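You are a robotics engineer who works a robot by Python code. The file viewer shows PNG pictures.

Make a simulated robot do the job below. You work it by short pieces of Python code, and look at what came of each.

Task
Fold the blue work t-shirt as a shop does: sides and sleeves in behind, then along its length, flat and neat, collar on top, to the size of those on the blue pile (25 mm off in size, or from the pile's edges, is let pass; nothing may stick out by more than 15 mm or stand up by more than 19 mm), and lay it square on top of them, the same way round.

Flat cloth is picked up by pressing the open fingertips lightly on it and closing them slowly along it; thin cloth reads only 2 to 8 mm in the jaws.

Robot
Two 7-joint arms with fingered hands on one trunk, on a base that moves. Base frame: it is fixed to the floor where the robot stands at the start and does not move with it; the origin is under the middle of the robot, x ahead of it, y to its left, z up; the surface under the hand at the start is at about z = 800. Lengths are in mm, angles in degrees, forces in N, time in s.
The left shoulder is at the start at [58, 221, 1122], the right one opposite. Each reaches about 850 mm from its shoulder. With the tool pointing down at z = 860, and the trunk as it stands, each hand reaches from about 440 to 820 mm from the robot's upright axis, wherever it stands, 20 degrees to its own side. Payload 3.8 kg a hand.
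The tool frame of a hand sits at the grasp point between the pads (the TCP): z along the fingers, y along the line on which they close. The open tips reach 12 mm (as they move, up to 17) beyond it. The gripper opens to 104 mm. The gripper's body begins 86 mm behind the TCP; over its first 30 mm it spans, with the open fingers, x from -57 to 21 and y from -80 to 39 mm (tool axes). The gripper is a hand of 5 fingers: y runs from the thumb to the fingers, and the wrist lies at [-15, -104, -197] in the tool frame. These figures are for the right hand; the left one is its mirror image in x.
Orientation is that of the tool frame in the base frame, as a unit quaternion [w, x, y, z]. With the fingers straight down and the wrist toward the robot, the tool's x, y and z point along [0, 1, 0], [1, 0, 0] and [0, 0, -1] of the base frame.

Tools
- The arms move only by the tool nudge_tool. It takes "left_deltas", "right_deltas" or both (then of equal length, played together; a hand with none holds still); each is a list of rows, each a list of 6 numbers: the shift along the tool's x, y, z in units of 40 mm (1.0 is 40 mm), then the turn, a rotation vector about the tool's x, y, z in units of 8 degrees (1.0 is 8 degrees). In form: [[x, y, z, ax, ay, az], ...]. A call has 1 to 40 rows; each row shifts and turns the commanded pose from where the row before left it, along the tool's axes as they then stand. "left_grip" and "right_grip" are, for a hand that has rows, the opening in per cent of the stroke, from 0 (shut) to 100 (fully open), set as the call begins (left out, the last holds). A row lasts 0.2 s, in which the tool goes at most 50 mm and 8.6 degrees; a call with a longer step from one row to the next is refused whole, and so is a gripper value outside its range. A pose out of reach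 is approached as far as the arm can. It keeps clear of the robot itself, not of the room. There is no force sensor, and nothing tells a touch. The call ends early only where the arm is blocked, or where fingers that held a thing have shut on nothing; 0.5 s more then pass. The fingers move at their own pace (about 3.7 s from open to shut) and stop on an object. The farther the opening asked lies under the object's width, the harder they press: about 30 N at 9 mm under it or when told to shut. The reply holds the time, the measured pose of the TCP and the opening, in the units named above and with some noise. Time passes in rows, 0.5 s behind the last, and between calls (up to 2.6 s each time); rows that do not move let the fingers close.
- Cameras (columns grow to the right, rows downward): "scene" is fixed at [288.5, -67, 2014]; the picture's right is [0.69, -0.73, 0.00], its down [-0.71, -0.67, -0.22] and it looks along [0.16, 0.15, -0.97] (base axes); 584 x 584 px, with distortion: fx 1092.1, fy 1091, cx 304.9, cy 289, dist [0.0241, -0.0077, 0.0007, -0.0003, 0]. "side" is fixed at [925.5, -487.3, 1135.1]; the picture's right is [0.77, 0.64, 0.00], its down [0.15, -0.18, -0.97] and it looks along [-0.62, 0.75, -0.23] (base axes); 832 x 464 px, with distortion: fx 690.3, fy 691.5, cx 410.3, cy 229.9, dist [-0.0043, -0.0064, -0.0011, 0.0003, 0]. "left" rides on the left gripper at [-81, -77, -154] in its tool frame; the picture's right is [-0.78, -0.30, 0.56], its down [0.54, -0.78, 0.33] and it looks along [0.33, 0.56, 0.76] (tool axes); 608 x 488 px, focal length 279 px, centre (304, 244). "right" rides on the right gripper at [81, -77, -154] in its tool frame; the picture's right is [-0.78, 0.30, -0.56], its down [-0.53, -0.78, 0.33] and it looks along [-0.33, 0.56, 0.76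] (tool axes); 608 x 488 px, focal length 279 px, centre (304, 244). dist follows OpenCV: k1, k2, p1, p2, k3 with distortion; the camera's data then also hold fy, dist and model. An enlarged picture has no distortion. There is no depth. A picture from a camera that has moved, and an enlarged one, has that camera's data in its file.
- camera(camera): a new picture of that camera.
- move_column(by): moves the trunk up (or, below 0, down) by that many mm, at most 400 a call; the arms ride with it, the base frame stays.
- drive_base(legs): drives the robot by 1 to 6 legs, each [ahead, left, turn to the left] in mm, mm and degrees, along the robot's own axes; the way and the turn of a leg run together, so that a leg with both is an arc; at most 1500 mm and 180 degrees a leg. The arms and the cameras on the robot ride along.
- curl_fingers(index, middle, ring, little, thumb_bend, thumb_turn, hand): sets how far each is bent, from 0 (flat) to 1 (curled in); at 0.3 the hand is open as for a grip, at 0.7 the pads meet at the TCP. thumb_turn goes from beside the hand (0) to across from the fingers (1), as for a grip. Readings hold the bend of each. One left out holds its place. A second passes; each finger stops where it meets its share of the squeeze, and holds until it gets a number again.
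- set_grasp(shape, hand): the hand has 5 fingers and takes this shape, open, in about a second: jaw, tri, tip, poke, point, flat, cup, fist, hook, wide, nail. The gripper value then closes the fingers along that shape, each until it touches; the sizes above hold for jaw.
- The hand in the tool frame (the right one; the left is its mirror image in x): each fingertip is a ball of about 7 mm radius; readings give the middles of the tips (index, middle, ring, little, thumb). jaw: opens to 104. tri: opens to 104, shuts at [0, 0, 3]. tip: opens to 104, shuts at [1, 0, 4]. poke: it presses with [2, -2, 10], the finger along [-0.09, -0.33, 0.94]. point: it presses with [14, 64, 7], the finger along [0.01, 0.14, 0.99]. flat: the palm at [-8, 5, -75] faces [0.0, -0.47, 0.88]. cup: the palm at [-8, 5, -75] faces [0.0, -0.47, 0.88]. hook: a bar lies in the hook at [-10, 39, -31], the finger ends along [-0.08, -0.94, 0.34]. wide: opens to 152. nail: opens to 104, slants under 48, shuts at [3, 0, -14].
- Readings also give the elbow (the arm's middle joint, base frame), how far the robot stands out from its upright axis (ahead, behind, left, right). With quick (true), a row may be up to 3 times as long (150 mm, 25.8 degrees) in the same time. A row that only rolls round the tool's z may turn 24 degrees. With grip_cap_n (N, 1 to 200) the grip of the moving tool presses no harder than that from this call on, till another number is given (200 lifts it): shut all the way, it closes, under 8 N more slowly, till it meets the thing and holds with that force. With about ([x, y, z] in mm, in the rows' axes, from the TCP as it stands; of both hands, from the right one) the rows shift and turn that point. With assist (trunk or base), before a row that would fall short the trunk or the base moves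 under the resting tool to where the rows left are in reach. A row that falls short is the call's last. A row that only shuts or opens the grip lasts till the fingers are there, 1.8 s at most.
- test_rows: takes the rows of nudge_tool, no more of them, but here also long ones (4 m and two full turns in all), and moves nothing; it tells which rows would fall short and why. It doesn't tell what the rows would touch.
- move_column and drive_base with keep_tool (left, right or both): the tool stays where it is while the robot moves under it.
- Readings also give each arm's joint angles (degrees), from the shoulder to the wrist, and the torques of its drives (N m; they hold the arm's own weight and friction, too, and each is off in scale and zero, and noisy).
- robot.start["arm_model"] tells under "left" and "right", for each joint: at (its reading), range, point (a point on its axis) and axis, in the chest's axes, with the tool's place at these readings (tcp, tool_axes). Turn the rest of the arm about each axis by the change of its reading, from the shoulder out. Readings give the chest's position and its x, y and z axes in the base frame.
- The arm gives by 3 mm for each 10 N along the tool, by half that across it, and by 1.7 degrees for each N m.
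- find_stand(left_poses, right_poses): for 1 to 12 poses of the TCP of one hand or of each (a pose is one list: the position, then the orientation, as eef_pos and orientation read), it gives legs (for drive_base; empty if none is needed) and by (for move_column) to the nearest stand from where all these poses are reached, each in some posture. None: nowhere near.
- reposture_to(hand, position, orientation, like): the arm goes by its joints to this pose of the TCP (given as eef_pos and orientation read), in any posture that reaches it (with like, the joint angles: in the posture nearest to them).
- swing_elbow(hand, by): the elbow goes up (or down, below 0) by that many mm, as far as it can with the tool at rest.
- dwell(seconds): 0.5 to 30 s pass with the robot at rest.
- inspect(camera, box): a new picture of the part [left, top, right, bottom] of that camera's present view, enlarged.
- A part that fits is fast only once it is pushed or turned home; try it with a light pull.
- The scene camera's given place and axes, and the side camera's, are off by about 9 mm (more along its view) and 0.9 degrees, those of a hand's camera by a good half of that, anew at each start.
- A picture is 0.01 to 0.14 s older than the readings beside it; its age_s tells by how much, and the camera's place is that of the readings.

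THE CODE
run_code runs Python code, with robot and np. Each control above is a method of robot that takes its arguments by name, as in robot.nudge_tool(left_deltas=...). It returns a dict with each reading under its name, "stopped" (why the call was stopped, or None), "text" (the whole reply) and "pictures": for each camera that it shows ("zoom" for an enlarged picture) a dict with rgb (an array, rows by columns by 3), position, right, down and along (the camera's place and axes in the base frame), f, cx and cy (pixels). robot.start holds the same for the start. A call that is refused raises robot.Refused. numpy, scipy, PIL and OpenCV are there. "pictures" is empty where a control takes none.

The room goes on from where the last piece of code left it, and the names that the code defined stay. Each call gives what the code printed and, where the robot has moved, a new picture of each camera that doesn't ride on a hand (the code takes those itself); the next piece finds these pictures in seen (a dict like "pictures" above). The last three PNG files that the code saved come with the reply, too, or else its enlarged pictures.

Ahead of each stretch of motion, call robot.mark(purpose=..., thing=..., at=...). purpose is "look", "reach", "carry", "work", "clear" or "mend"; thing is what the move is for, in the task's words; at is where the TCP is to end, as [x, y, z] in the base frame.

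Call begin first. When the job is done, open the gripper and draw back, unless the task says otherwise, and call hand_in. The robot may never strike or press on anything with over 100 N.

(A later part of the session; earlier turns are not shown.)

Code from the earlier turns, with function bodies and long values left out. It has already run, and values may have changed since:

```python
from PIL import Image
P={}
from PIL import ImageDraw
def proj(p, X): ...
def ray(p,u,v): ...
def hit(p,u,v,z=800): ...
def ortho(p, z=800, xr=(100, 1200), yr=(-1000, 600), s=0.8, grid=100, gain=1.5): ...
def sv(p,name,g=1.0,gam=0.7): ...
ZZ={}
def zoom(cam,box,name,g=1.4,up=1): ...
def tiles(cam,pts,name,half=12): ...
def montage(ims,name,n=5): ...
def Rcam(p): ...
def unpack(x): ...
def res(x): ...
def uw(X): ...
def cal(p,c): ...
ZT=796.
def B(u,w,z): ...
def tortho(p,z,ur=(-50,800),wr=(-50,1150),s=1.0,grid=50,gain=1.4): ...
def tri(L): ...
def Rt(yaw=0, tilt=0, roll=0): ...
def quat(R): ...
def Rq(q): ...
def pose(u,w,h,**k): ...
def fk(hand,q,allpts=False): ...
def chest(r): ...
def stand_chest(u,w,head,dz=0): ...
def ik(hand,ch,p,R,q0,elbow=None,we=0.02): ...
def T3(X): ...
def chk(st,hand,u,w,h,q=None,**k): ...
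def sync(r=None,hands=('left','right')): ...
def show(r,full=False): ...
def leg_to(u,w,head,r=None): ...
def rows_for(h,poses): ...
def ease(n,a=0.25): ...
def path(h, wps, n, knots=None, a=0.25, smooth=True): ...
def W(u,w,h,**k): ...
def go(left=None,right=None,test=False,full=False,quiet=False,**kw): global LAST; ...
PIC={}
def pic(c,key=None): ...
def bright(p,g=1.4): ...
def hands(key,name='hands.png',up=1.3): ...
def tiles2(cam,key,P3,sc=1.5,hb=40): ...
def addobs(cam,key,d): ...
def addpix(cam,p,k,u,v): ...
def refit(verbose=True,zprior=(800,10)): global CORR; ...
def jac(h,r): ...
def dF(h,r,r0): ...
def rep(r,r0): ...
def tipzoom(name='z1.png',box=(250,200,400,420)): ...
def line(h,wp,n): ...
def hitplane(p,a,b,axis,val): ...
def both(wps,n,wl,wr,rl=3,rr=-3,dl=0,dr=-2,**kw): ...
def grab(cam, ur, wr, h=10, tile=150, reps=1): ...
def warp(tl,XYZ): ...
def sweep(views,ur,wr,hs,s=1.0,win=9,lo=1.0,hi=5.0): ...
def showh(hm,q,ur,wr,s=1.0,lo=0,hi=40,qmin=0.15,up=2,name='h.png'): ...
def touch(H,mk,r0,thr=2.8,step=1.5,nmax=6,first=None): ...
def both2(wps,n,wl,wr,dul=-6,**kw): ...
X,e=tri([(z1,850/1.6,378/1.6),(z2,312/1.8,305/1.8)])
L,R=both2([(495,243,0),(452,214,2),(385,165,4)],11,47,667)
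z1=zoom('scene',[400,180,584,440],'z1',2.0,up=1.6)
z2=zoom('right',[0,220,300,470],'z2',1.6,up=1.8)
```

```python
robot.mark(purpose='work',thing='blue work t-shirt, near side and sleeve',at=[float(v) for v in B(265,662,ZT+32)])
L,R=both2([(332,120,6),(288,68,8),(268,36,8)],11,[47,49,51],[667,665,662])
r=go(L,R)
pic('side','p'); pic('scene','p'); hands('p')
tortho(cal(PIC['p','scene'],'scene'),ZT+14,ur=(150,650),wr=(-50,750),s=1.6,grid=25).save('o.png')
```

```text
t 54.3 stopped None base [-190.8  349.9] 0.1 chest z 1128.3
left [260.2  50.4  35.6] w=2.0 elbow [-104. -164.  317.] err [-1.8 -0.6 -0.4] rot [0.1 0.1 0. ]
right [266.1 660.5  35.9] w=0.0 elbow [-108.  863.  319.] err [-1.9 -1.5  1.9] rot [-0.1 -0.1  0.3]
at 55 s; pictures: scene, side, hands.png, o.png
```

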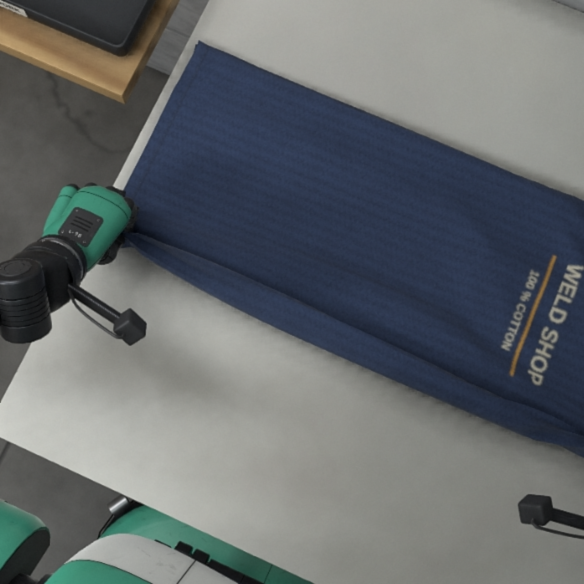

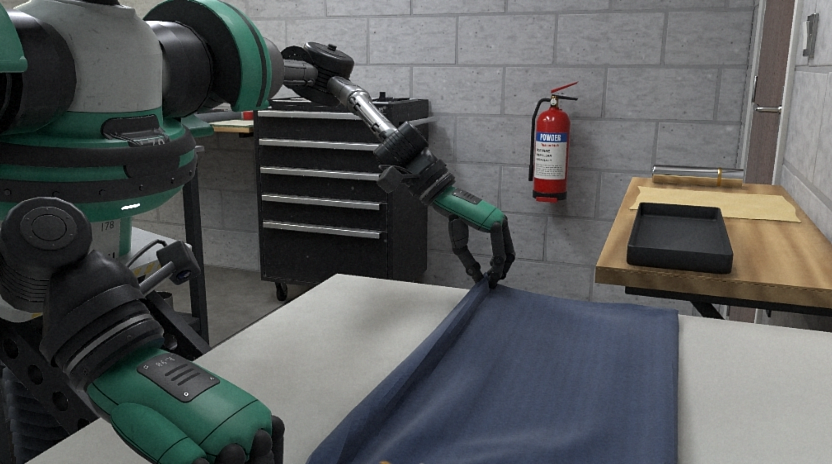

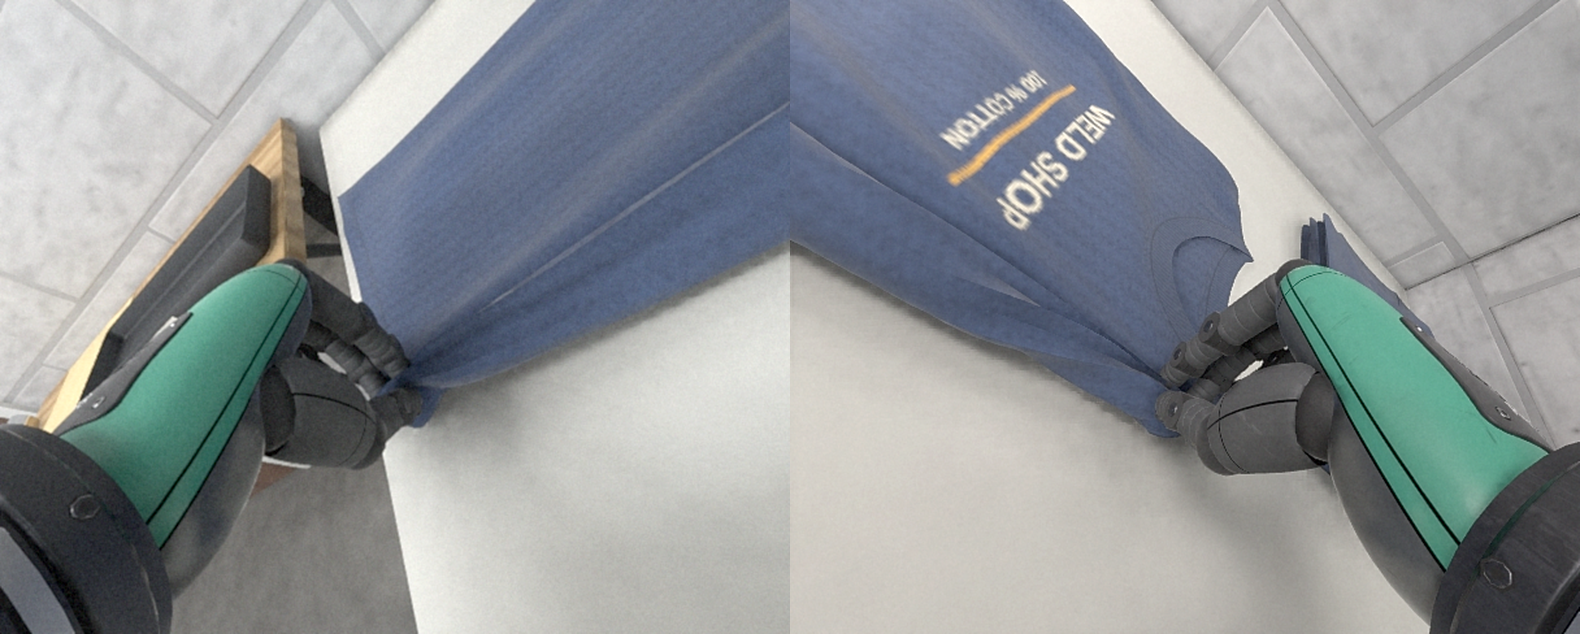

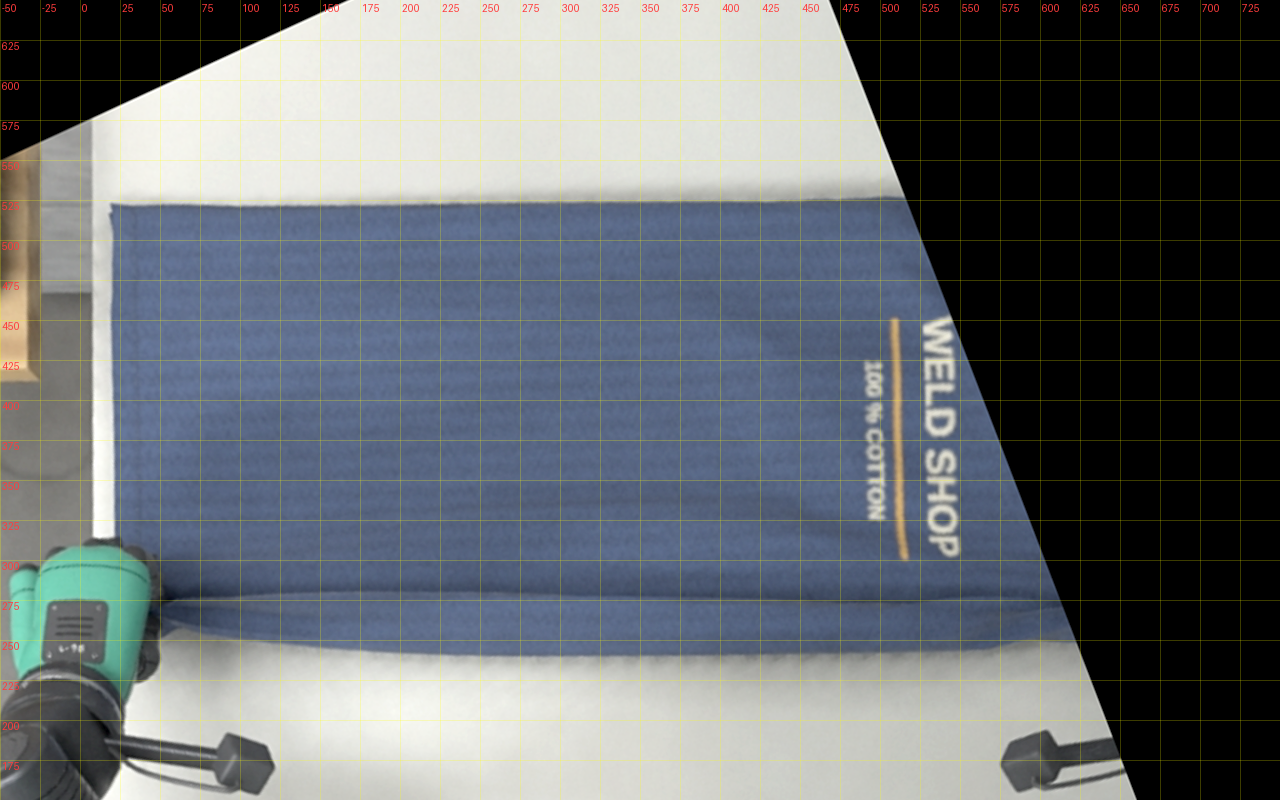

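```python
ims=[]
for k in ['a','e','f','m','d','j','o']:
    if (k,'right') in PIC:
        I=tortho(cal(PIC[k,'right'],'right'),ZT+40,ur=(230,660),wr=(740,1130),s=1.3,grid=25,gain=1.6); ImageDraw.Draw(I).text((200,20),k,fill=(255,0,0)); ims.append(I)
I=tortho(cal(P['right'],'right'),ZT+40,ur=(230,660),wr=(740,1130),s=1.3,grid=25,gain=1.6); ims=ims[:5]+[I]
montage(ims,'o.png',3)
```

```text
at 55 s; pictures: o.png
```

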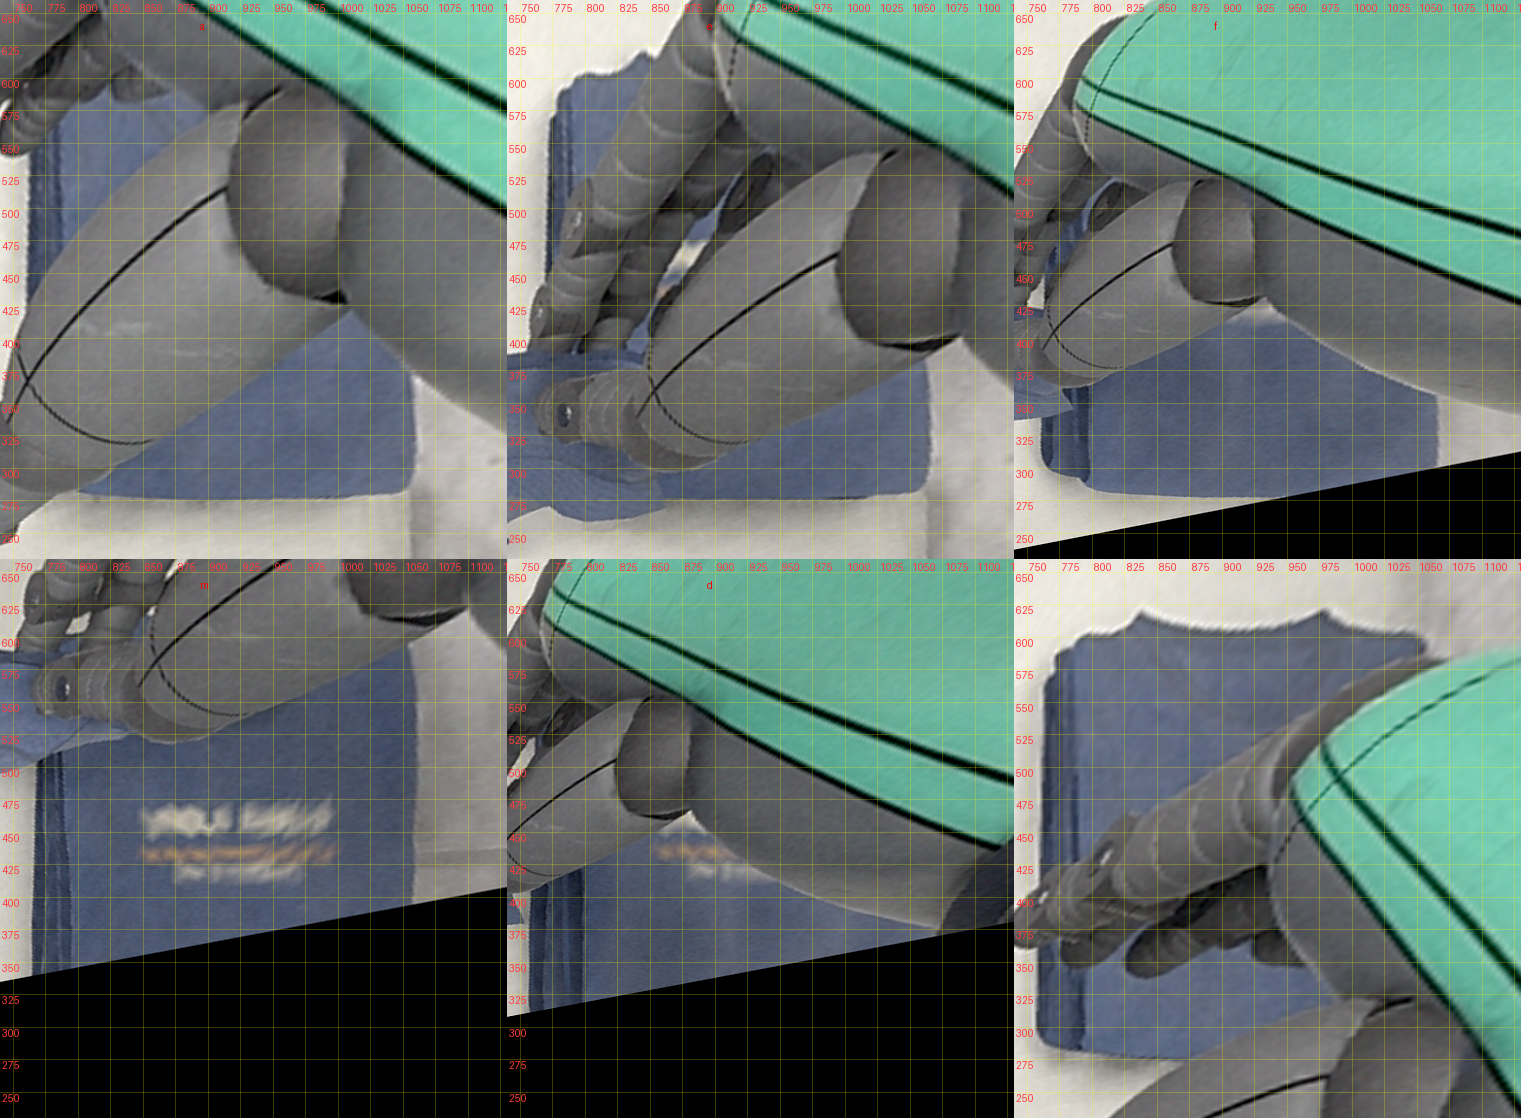

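```python
robot.mark(purpose='mend',thing='blue work t-shirt, width between the side folds',at=[float(v) for v in B(540,666,ZT+298)])
L,R=both2([(292,72,8),(335,122,6),(388,170,6),(455,224,8),(505,270,10),(540,300,12)],18,[49,47,47,47,47,47],[665,667,667,667,667,667])
r=go(L,R)
pic('side','q'); pic('scene','q'); hands('q')
tortho(cal(PIC['q','scene'],'scene'),ZT+8,ur=(250,750),wr=(-50,750),s=1.6,grid=25).save('o.png')
zoom('side',[560,200,832,464],'z3',1.8,up=1.6)
```

```text
t 58.7 stopped None base [-190.8  349.9] 0.1 chest z 1128.7
left [532.8  46.2 299.5] w=2.0 elbow [117. -29. 301.] err [-1.2 -0.8 -0.5] rot [ 0.2  0.2 -0.1]
right [538.8 664.5 300.2] w=0.0 elbow [102. 752. 349.] err [-1.2 -2.5  2.2] rot [-0.1 -0.3 -0. ]
at 60 s; pictures: scene, side, hands.png, o.png, z3.png
```

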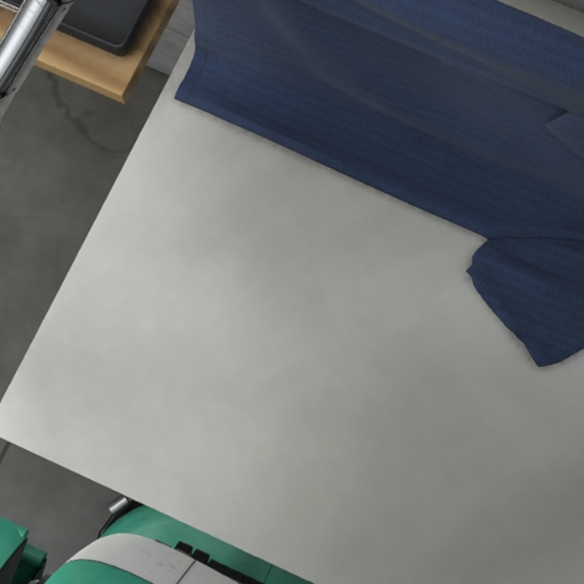

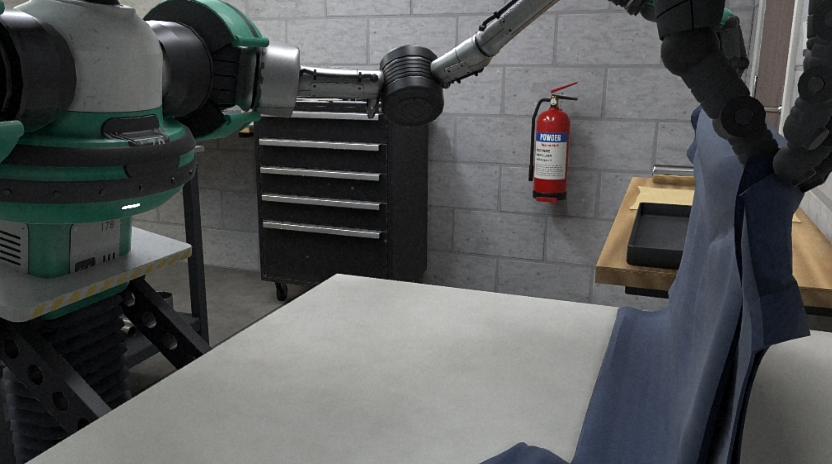

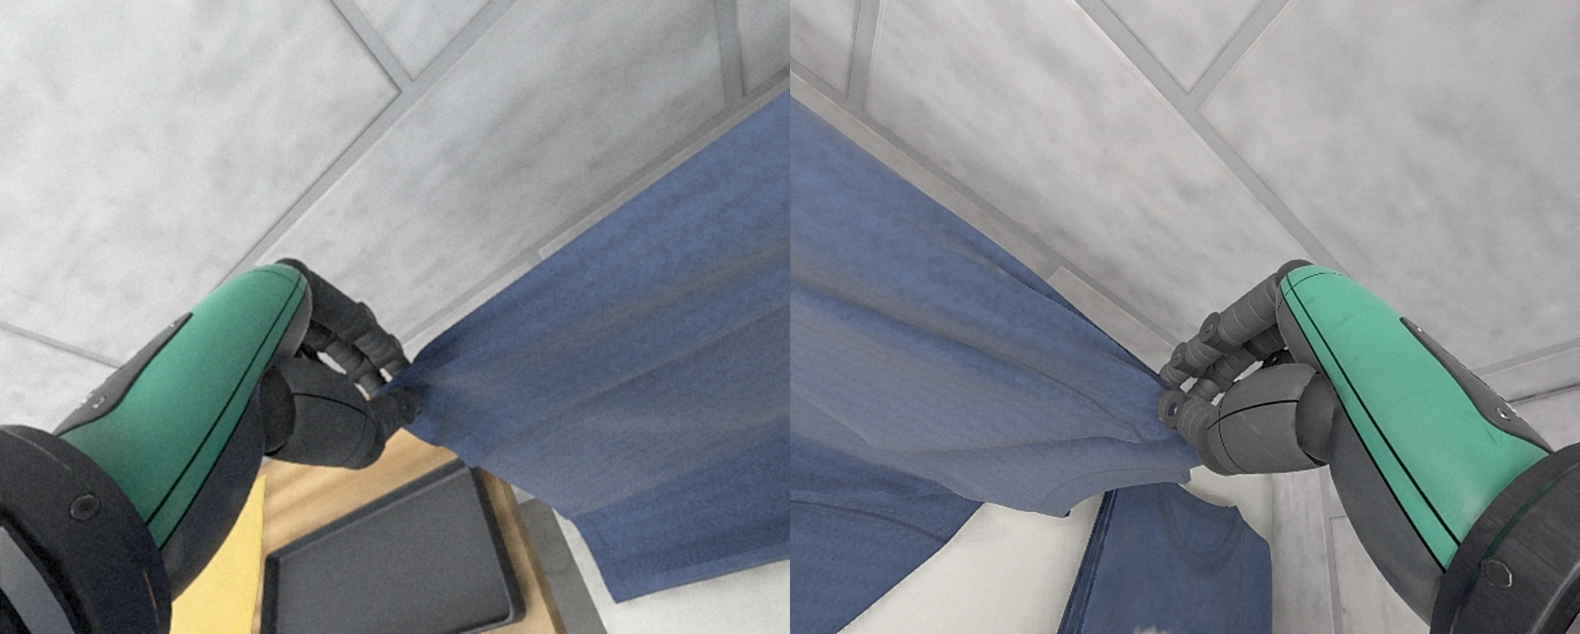

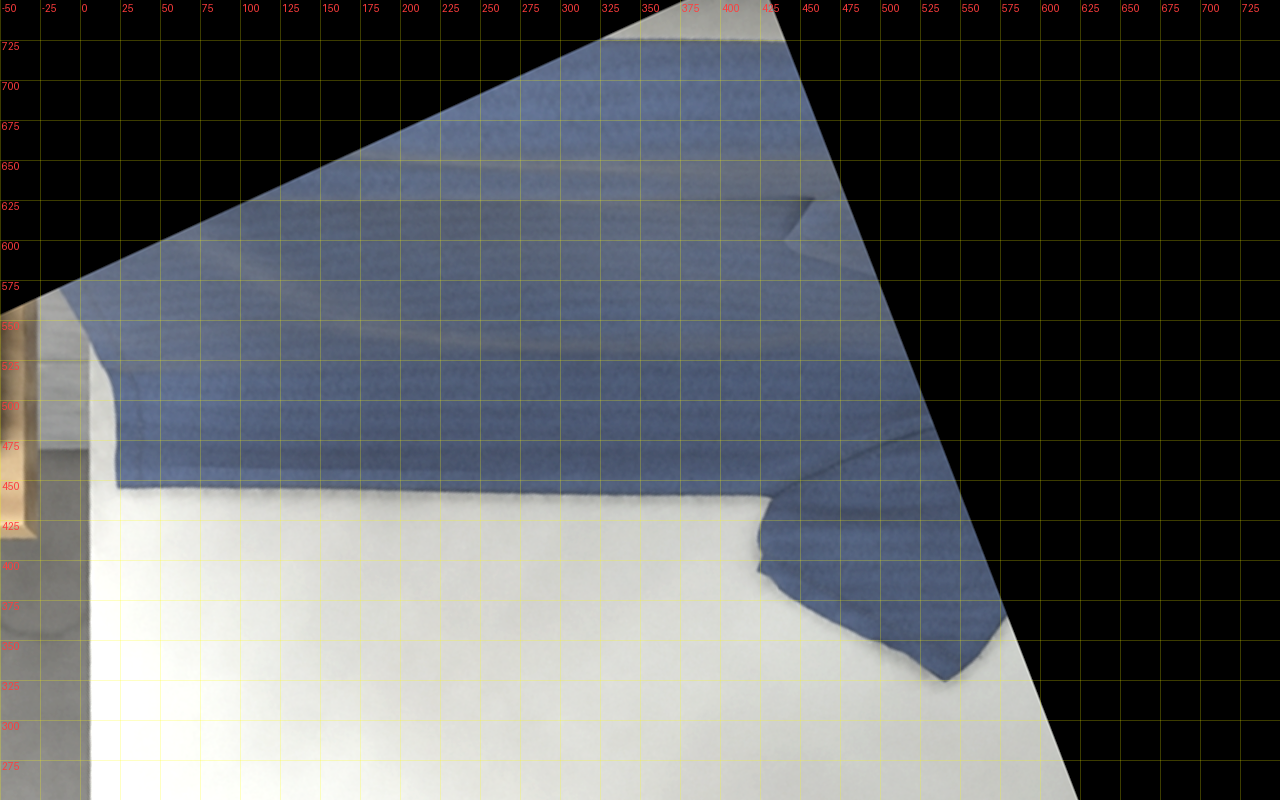

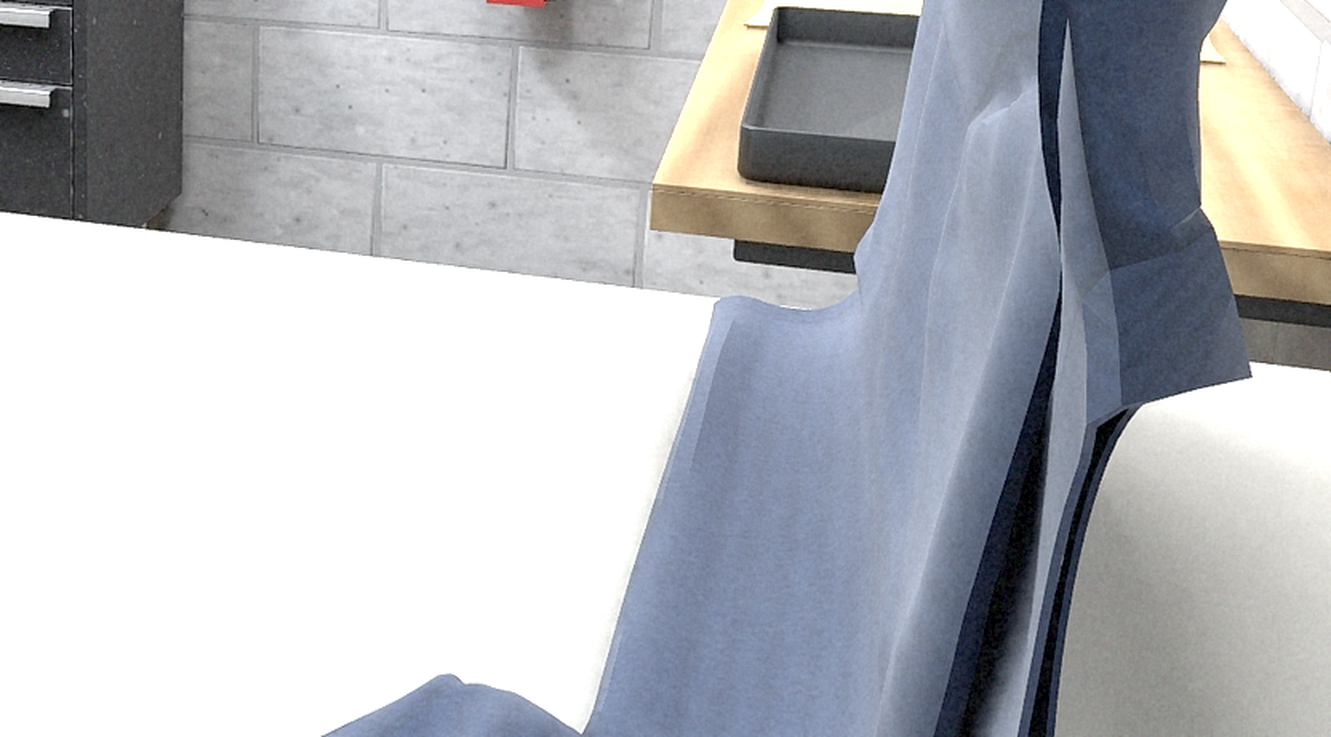

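```python
zq=zoom('right',[200,350,400,488],'z2',1.6,up=2)
robot.mark(purpose='work',thing='blue work t-shirt, near side and sleeve',at=[float(v) for v in B(440,667,ZT+166)])
L,R=both2([(572,272,14),(548,243,12),(503,214,10),(440,168,8)],16,47,667,a=0.2)
print(np.array([T3(p) for p,_ in R])[:,[0,2]].tolist())
r=go(L,R)
pic('side','r'); pic('scene','r')
tortho(cal(PIC['r','scene'],'scene'),ZT+14,ur=(250,750),wr=(-50,750),s=1.6,grid=25).save('o.png')
zoom('side',[500,200,832,464],'z3',1.8,up=1.6)
```

```text
[[545.4, 295.7], [557.6, 289.3], [568.5, 279.7], [571.9, 268.9], [564.8, 256.7], [552.0, 244.6], [540.2, 234.8], [527.1, 226.5], [513.5, 218.6], [500.4, 210.2], [487.7, 201.4], [475.1, 192.4], [462.6, 183.2], [451.1, 174.6], [442.9, 168.3], [440.0, 166.0]]
t 63.1 stopped None base [-190.8  349.9] 0.1 chest z 1129.6
left [432.4  47.3 167.7] w=2.0 elbow [  26. -104.  237.] err [-1.6  0.3 -0.3] rot [-0.3 -0.2  0.1]
right [438.9 665.  167.9] w=0.0 elbow [ 19. 823. 304.] err [-1.1 -2.   1.9] rot [-0.3 -0.2  0.2]
at 64 s; pictures: scene, side, z2.png, o.png, z3.png
```

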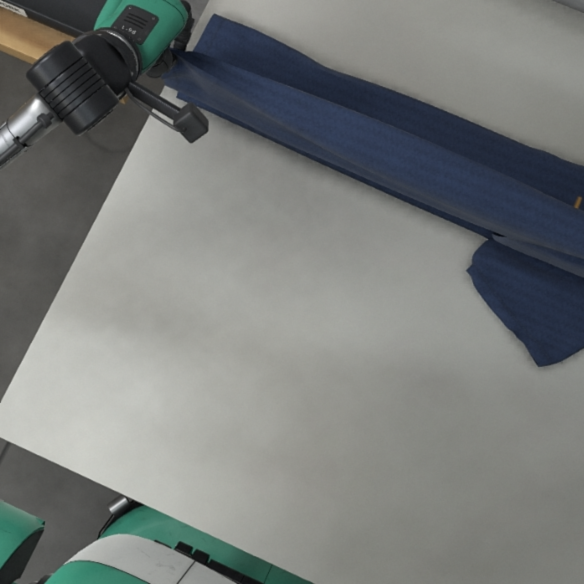

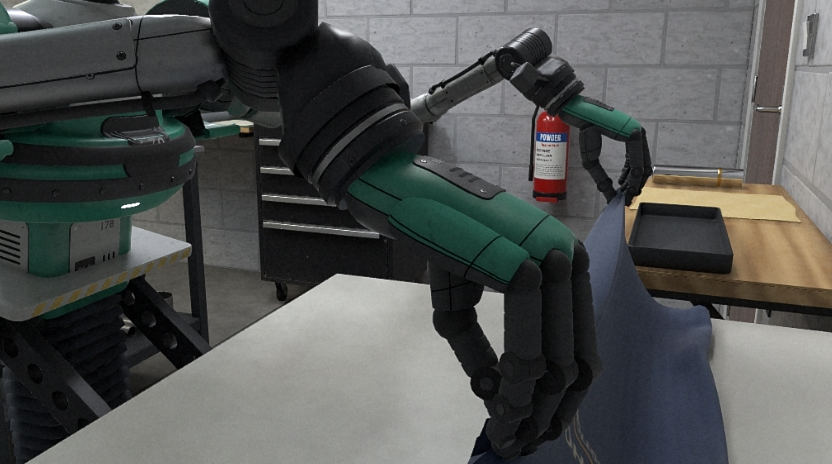

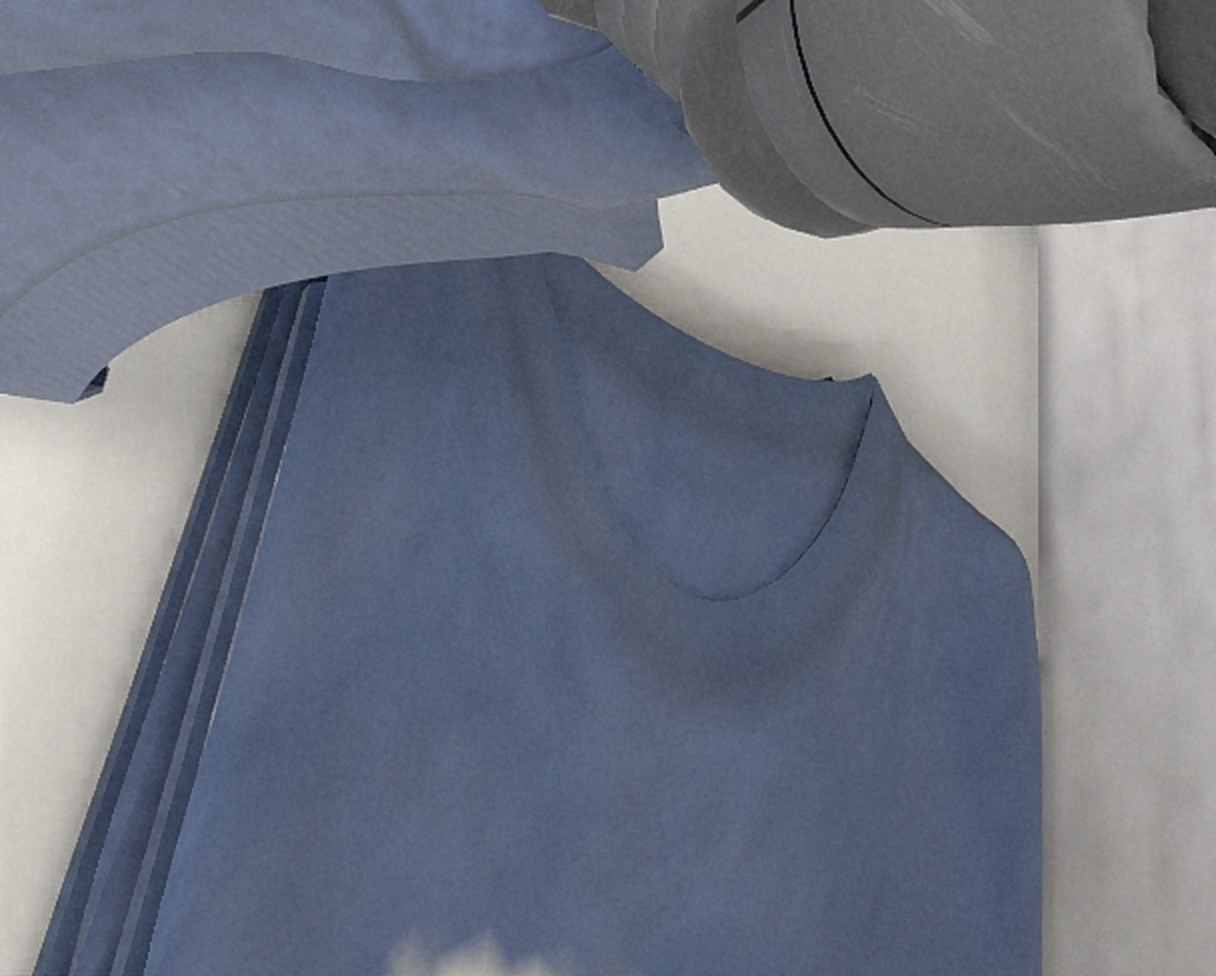

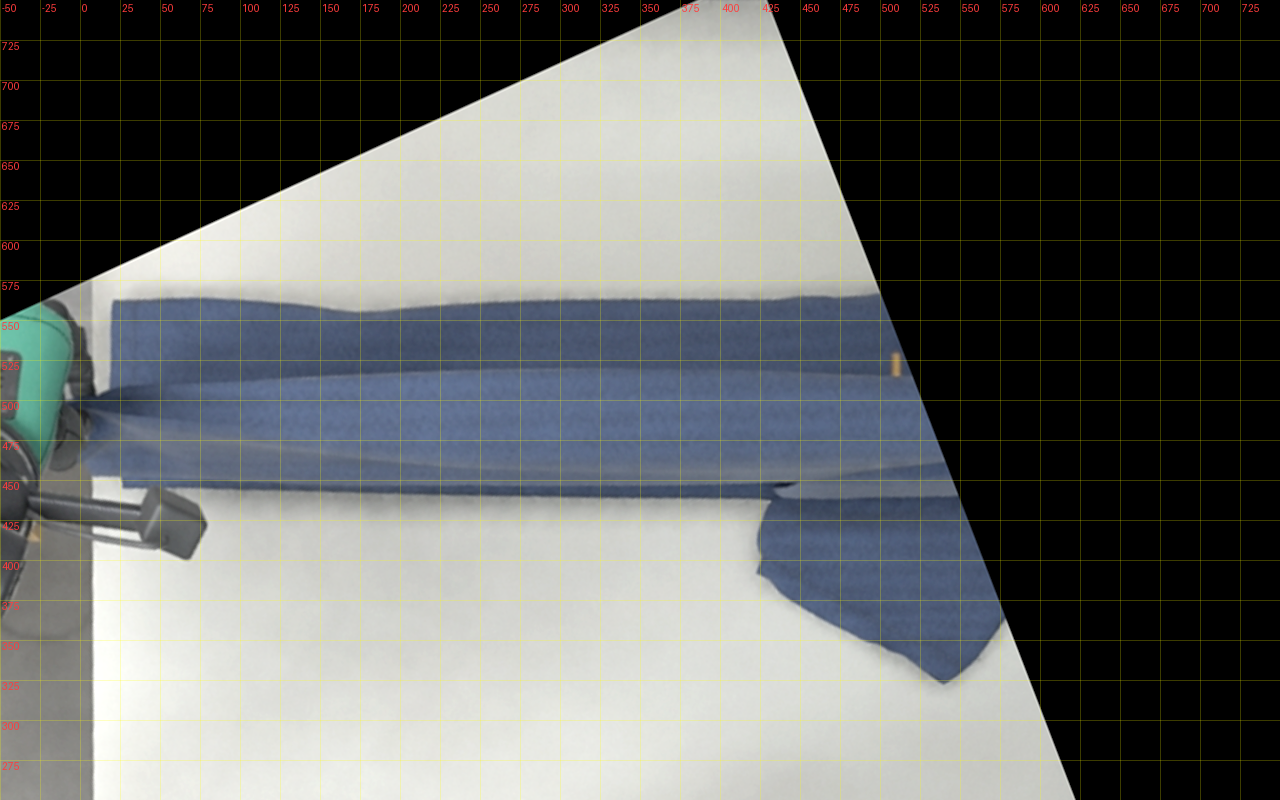

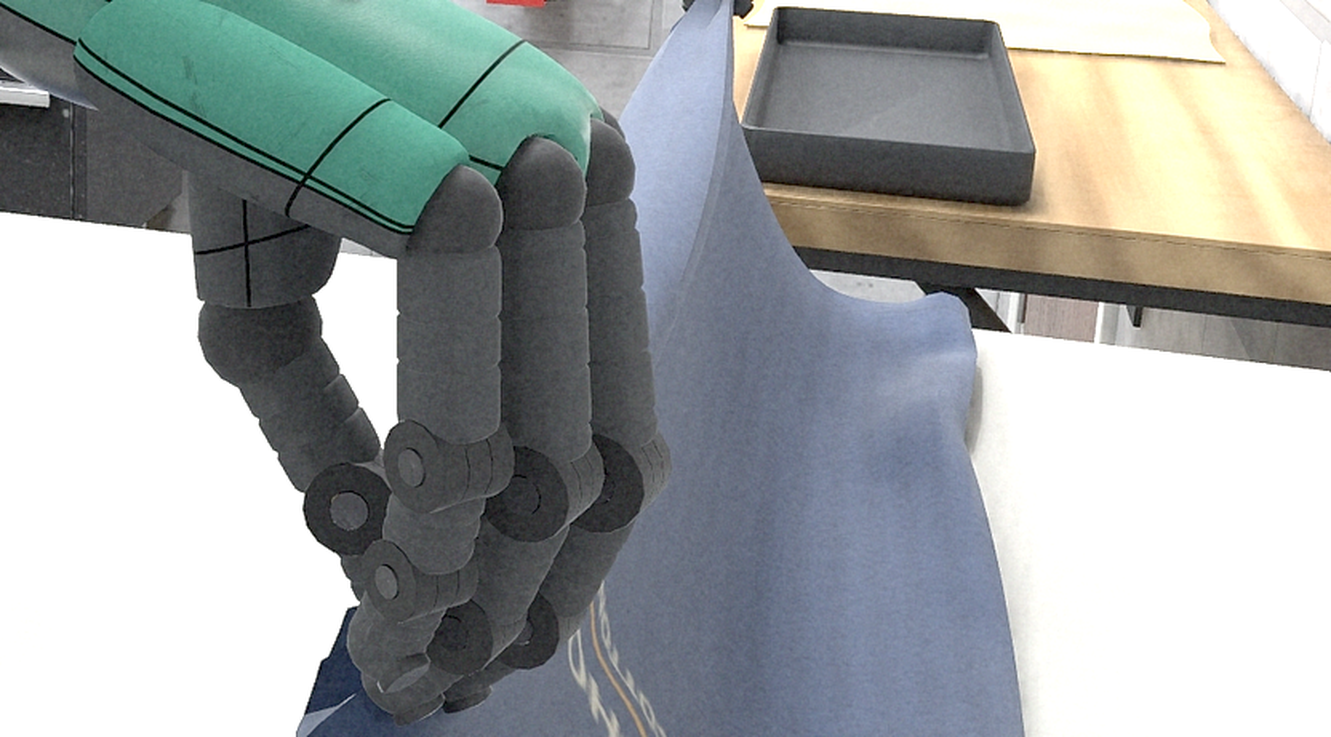

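```python
robot.mark(purpose='work',thing='blue work t-shirt, near side and sleeve',at=[float(v) for v in B(310,662,ZT+32)])
L,R=both2([(380,120,8),(333,68,9),(311,35,10)],11,[47,49,51],[667,665,662],dul=-7)
r=go(L,R)
pic('side','s'); pic('scene','s'); hands('s')
tortho(cal(PIC['s','scene'],'scene'),ZT+14,ur=(200,650),wr=(-50,750),s=1.6,grid=25).save('o.png')
tortho(cal(PIC['s','right'],'right'),ZT+18,ur=(200,650),wr=(350,800),s=1.6,grid=25).save('o2.png')
```

```text
t 66.3 stopped None base [-190.8  349.9] 0.1 chest z 1128.7
left [302.1  51.   35. ] w=2.0 elbow [ -85. -158.  277.] err [-1.9  0.   0. ] rot [-0.1  0.1 -0.1]
right [309.8 659.9  34.8] w=0.0 elbow [-78. 858. 302.] err [-1.2 -2.1  1.8] rot [0.2 0.1 0.1]
at 66 s; pictures: scene, side, hands.png, o.png, o2.png
```

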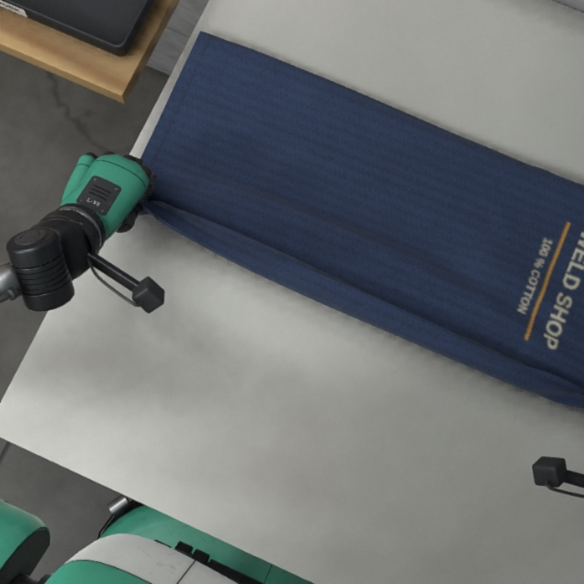

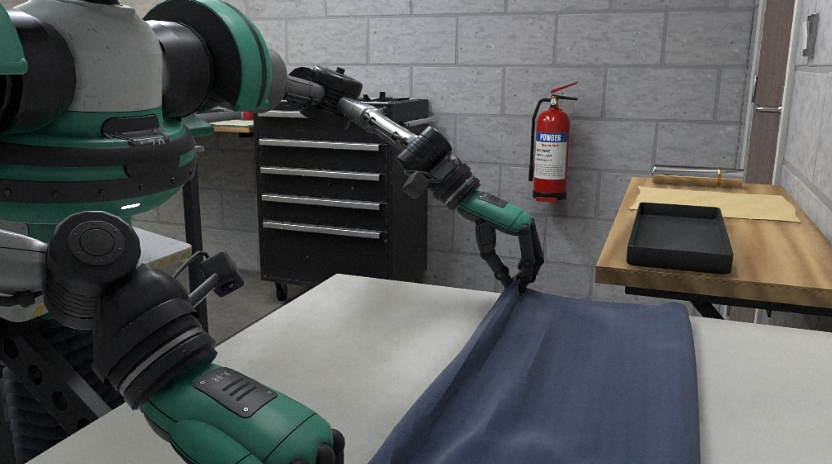

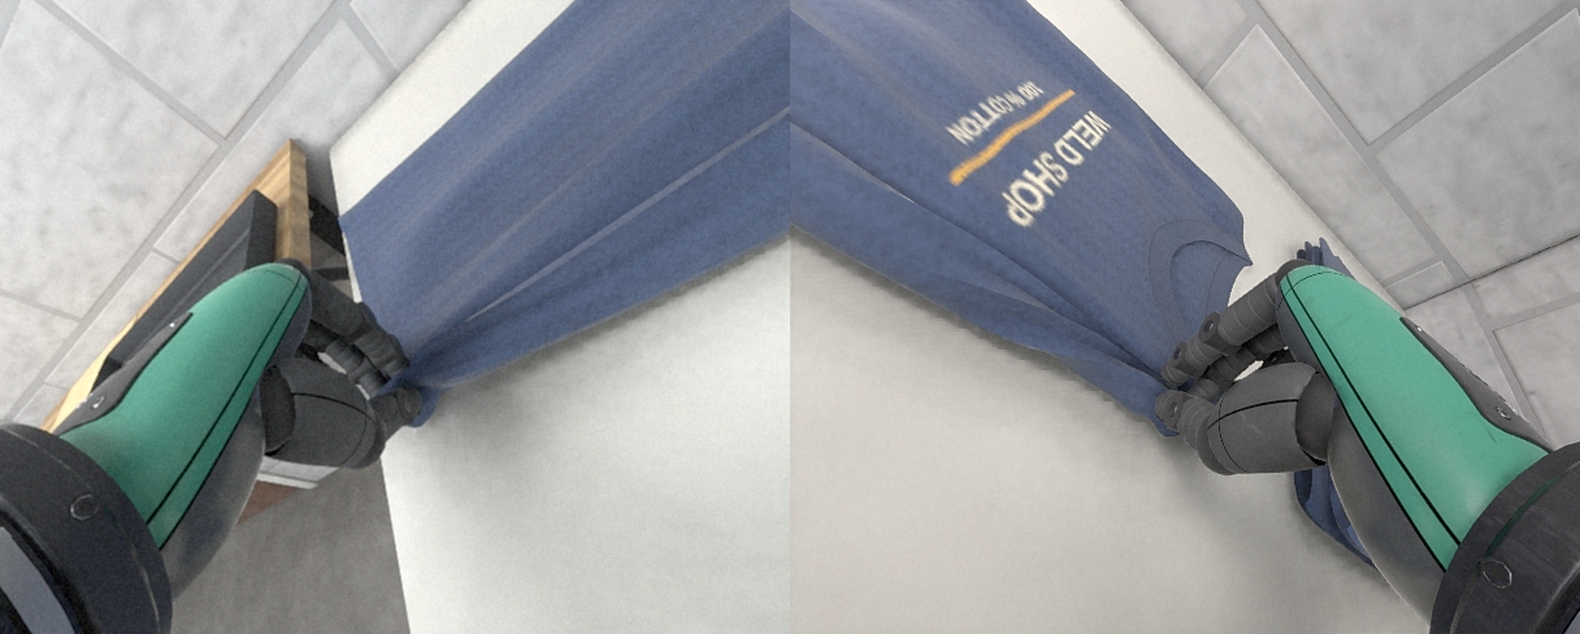

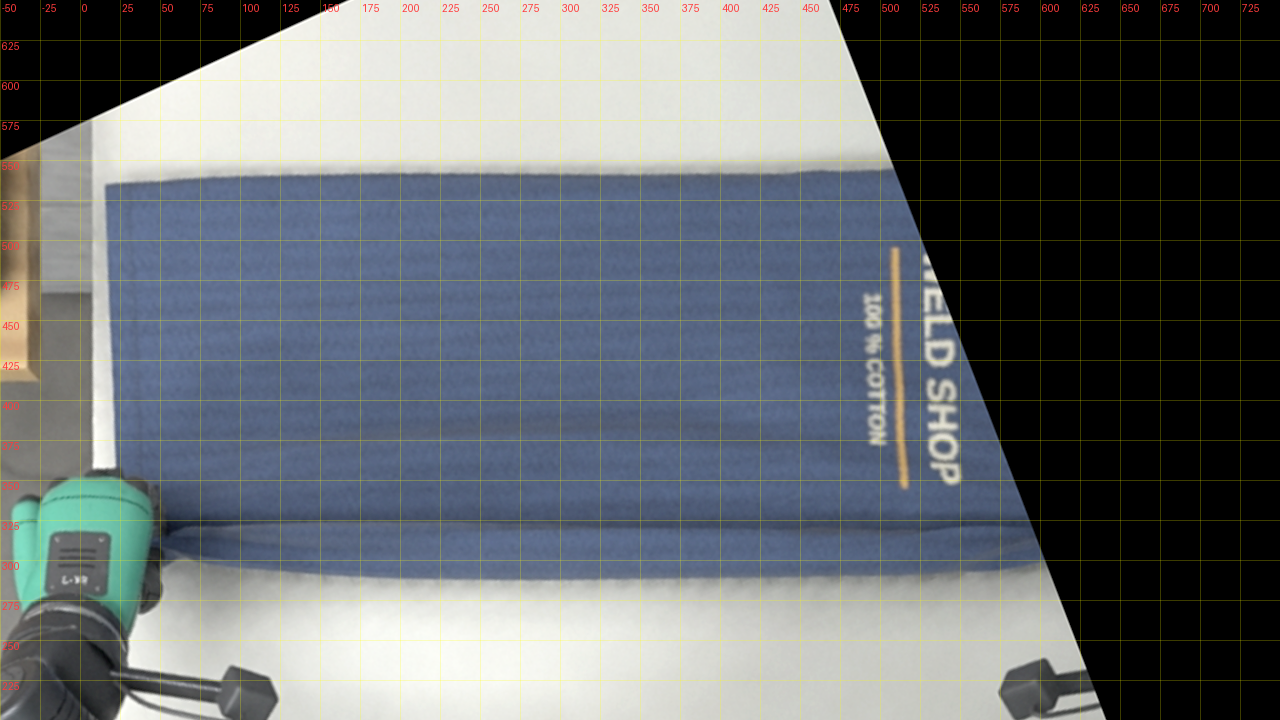

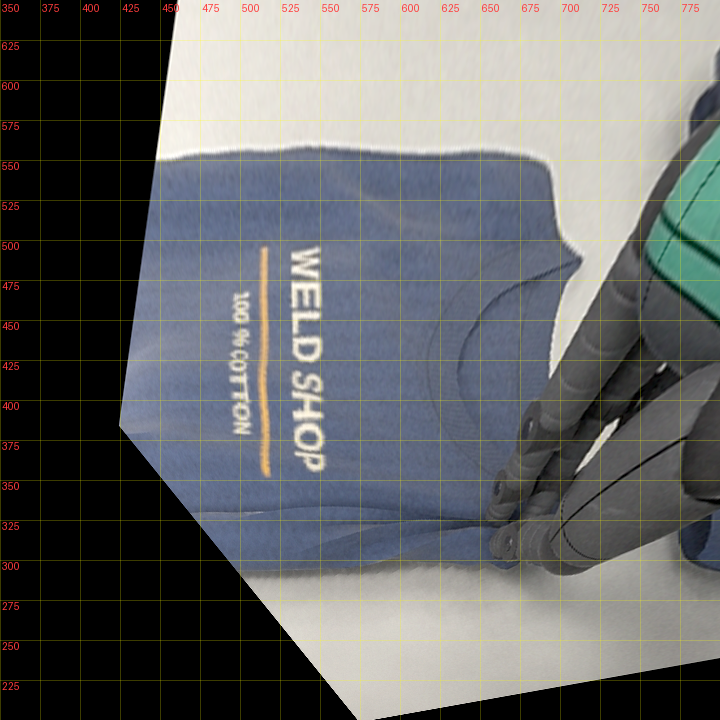

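```python
robot.mark(purpose='clear',thing='blue work t-shirt, near fold',at=[float(v) for v in B(276,662,ZT+35)])
L=line('left',W(270,51,35,roll=3,tilt=2),8); R=line('right',W(277,662,34,roll=-3,tilt=2),8)
r=go(L,R,left_grip=50,right_grip=50)
pic('side','t'); pic('scene','t'); hands('t')
tortho(cal(PIC['t','scene'],'scene'),ZT+14,ur=(200,650),wr=(-50,750),s=1.6,grid=25).save('o.png')
zoom('side',[340,260,720,464],'z3',1.6,up=1.6)
```

```text
t 68.8 stopped None base [-190.8  349.9] 0.1 chest z 1128.7
left [268.6  51.   34.8] w=52.6 elbow [ -91. -161.  294.] err [-1.4  0.  -0.2] rot [-0.1 -0.1  0.1]
right [275.6 659.8  36. ] w=52.4 elbow [-87. 860. 310.] err [-1.4 -2.2  2. ] rot [ 0.1 -0.1  0.1]
at 69 s; pictures: scene, side, hands.png, o.png, z3.png
```

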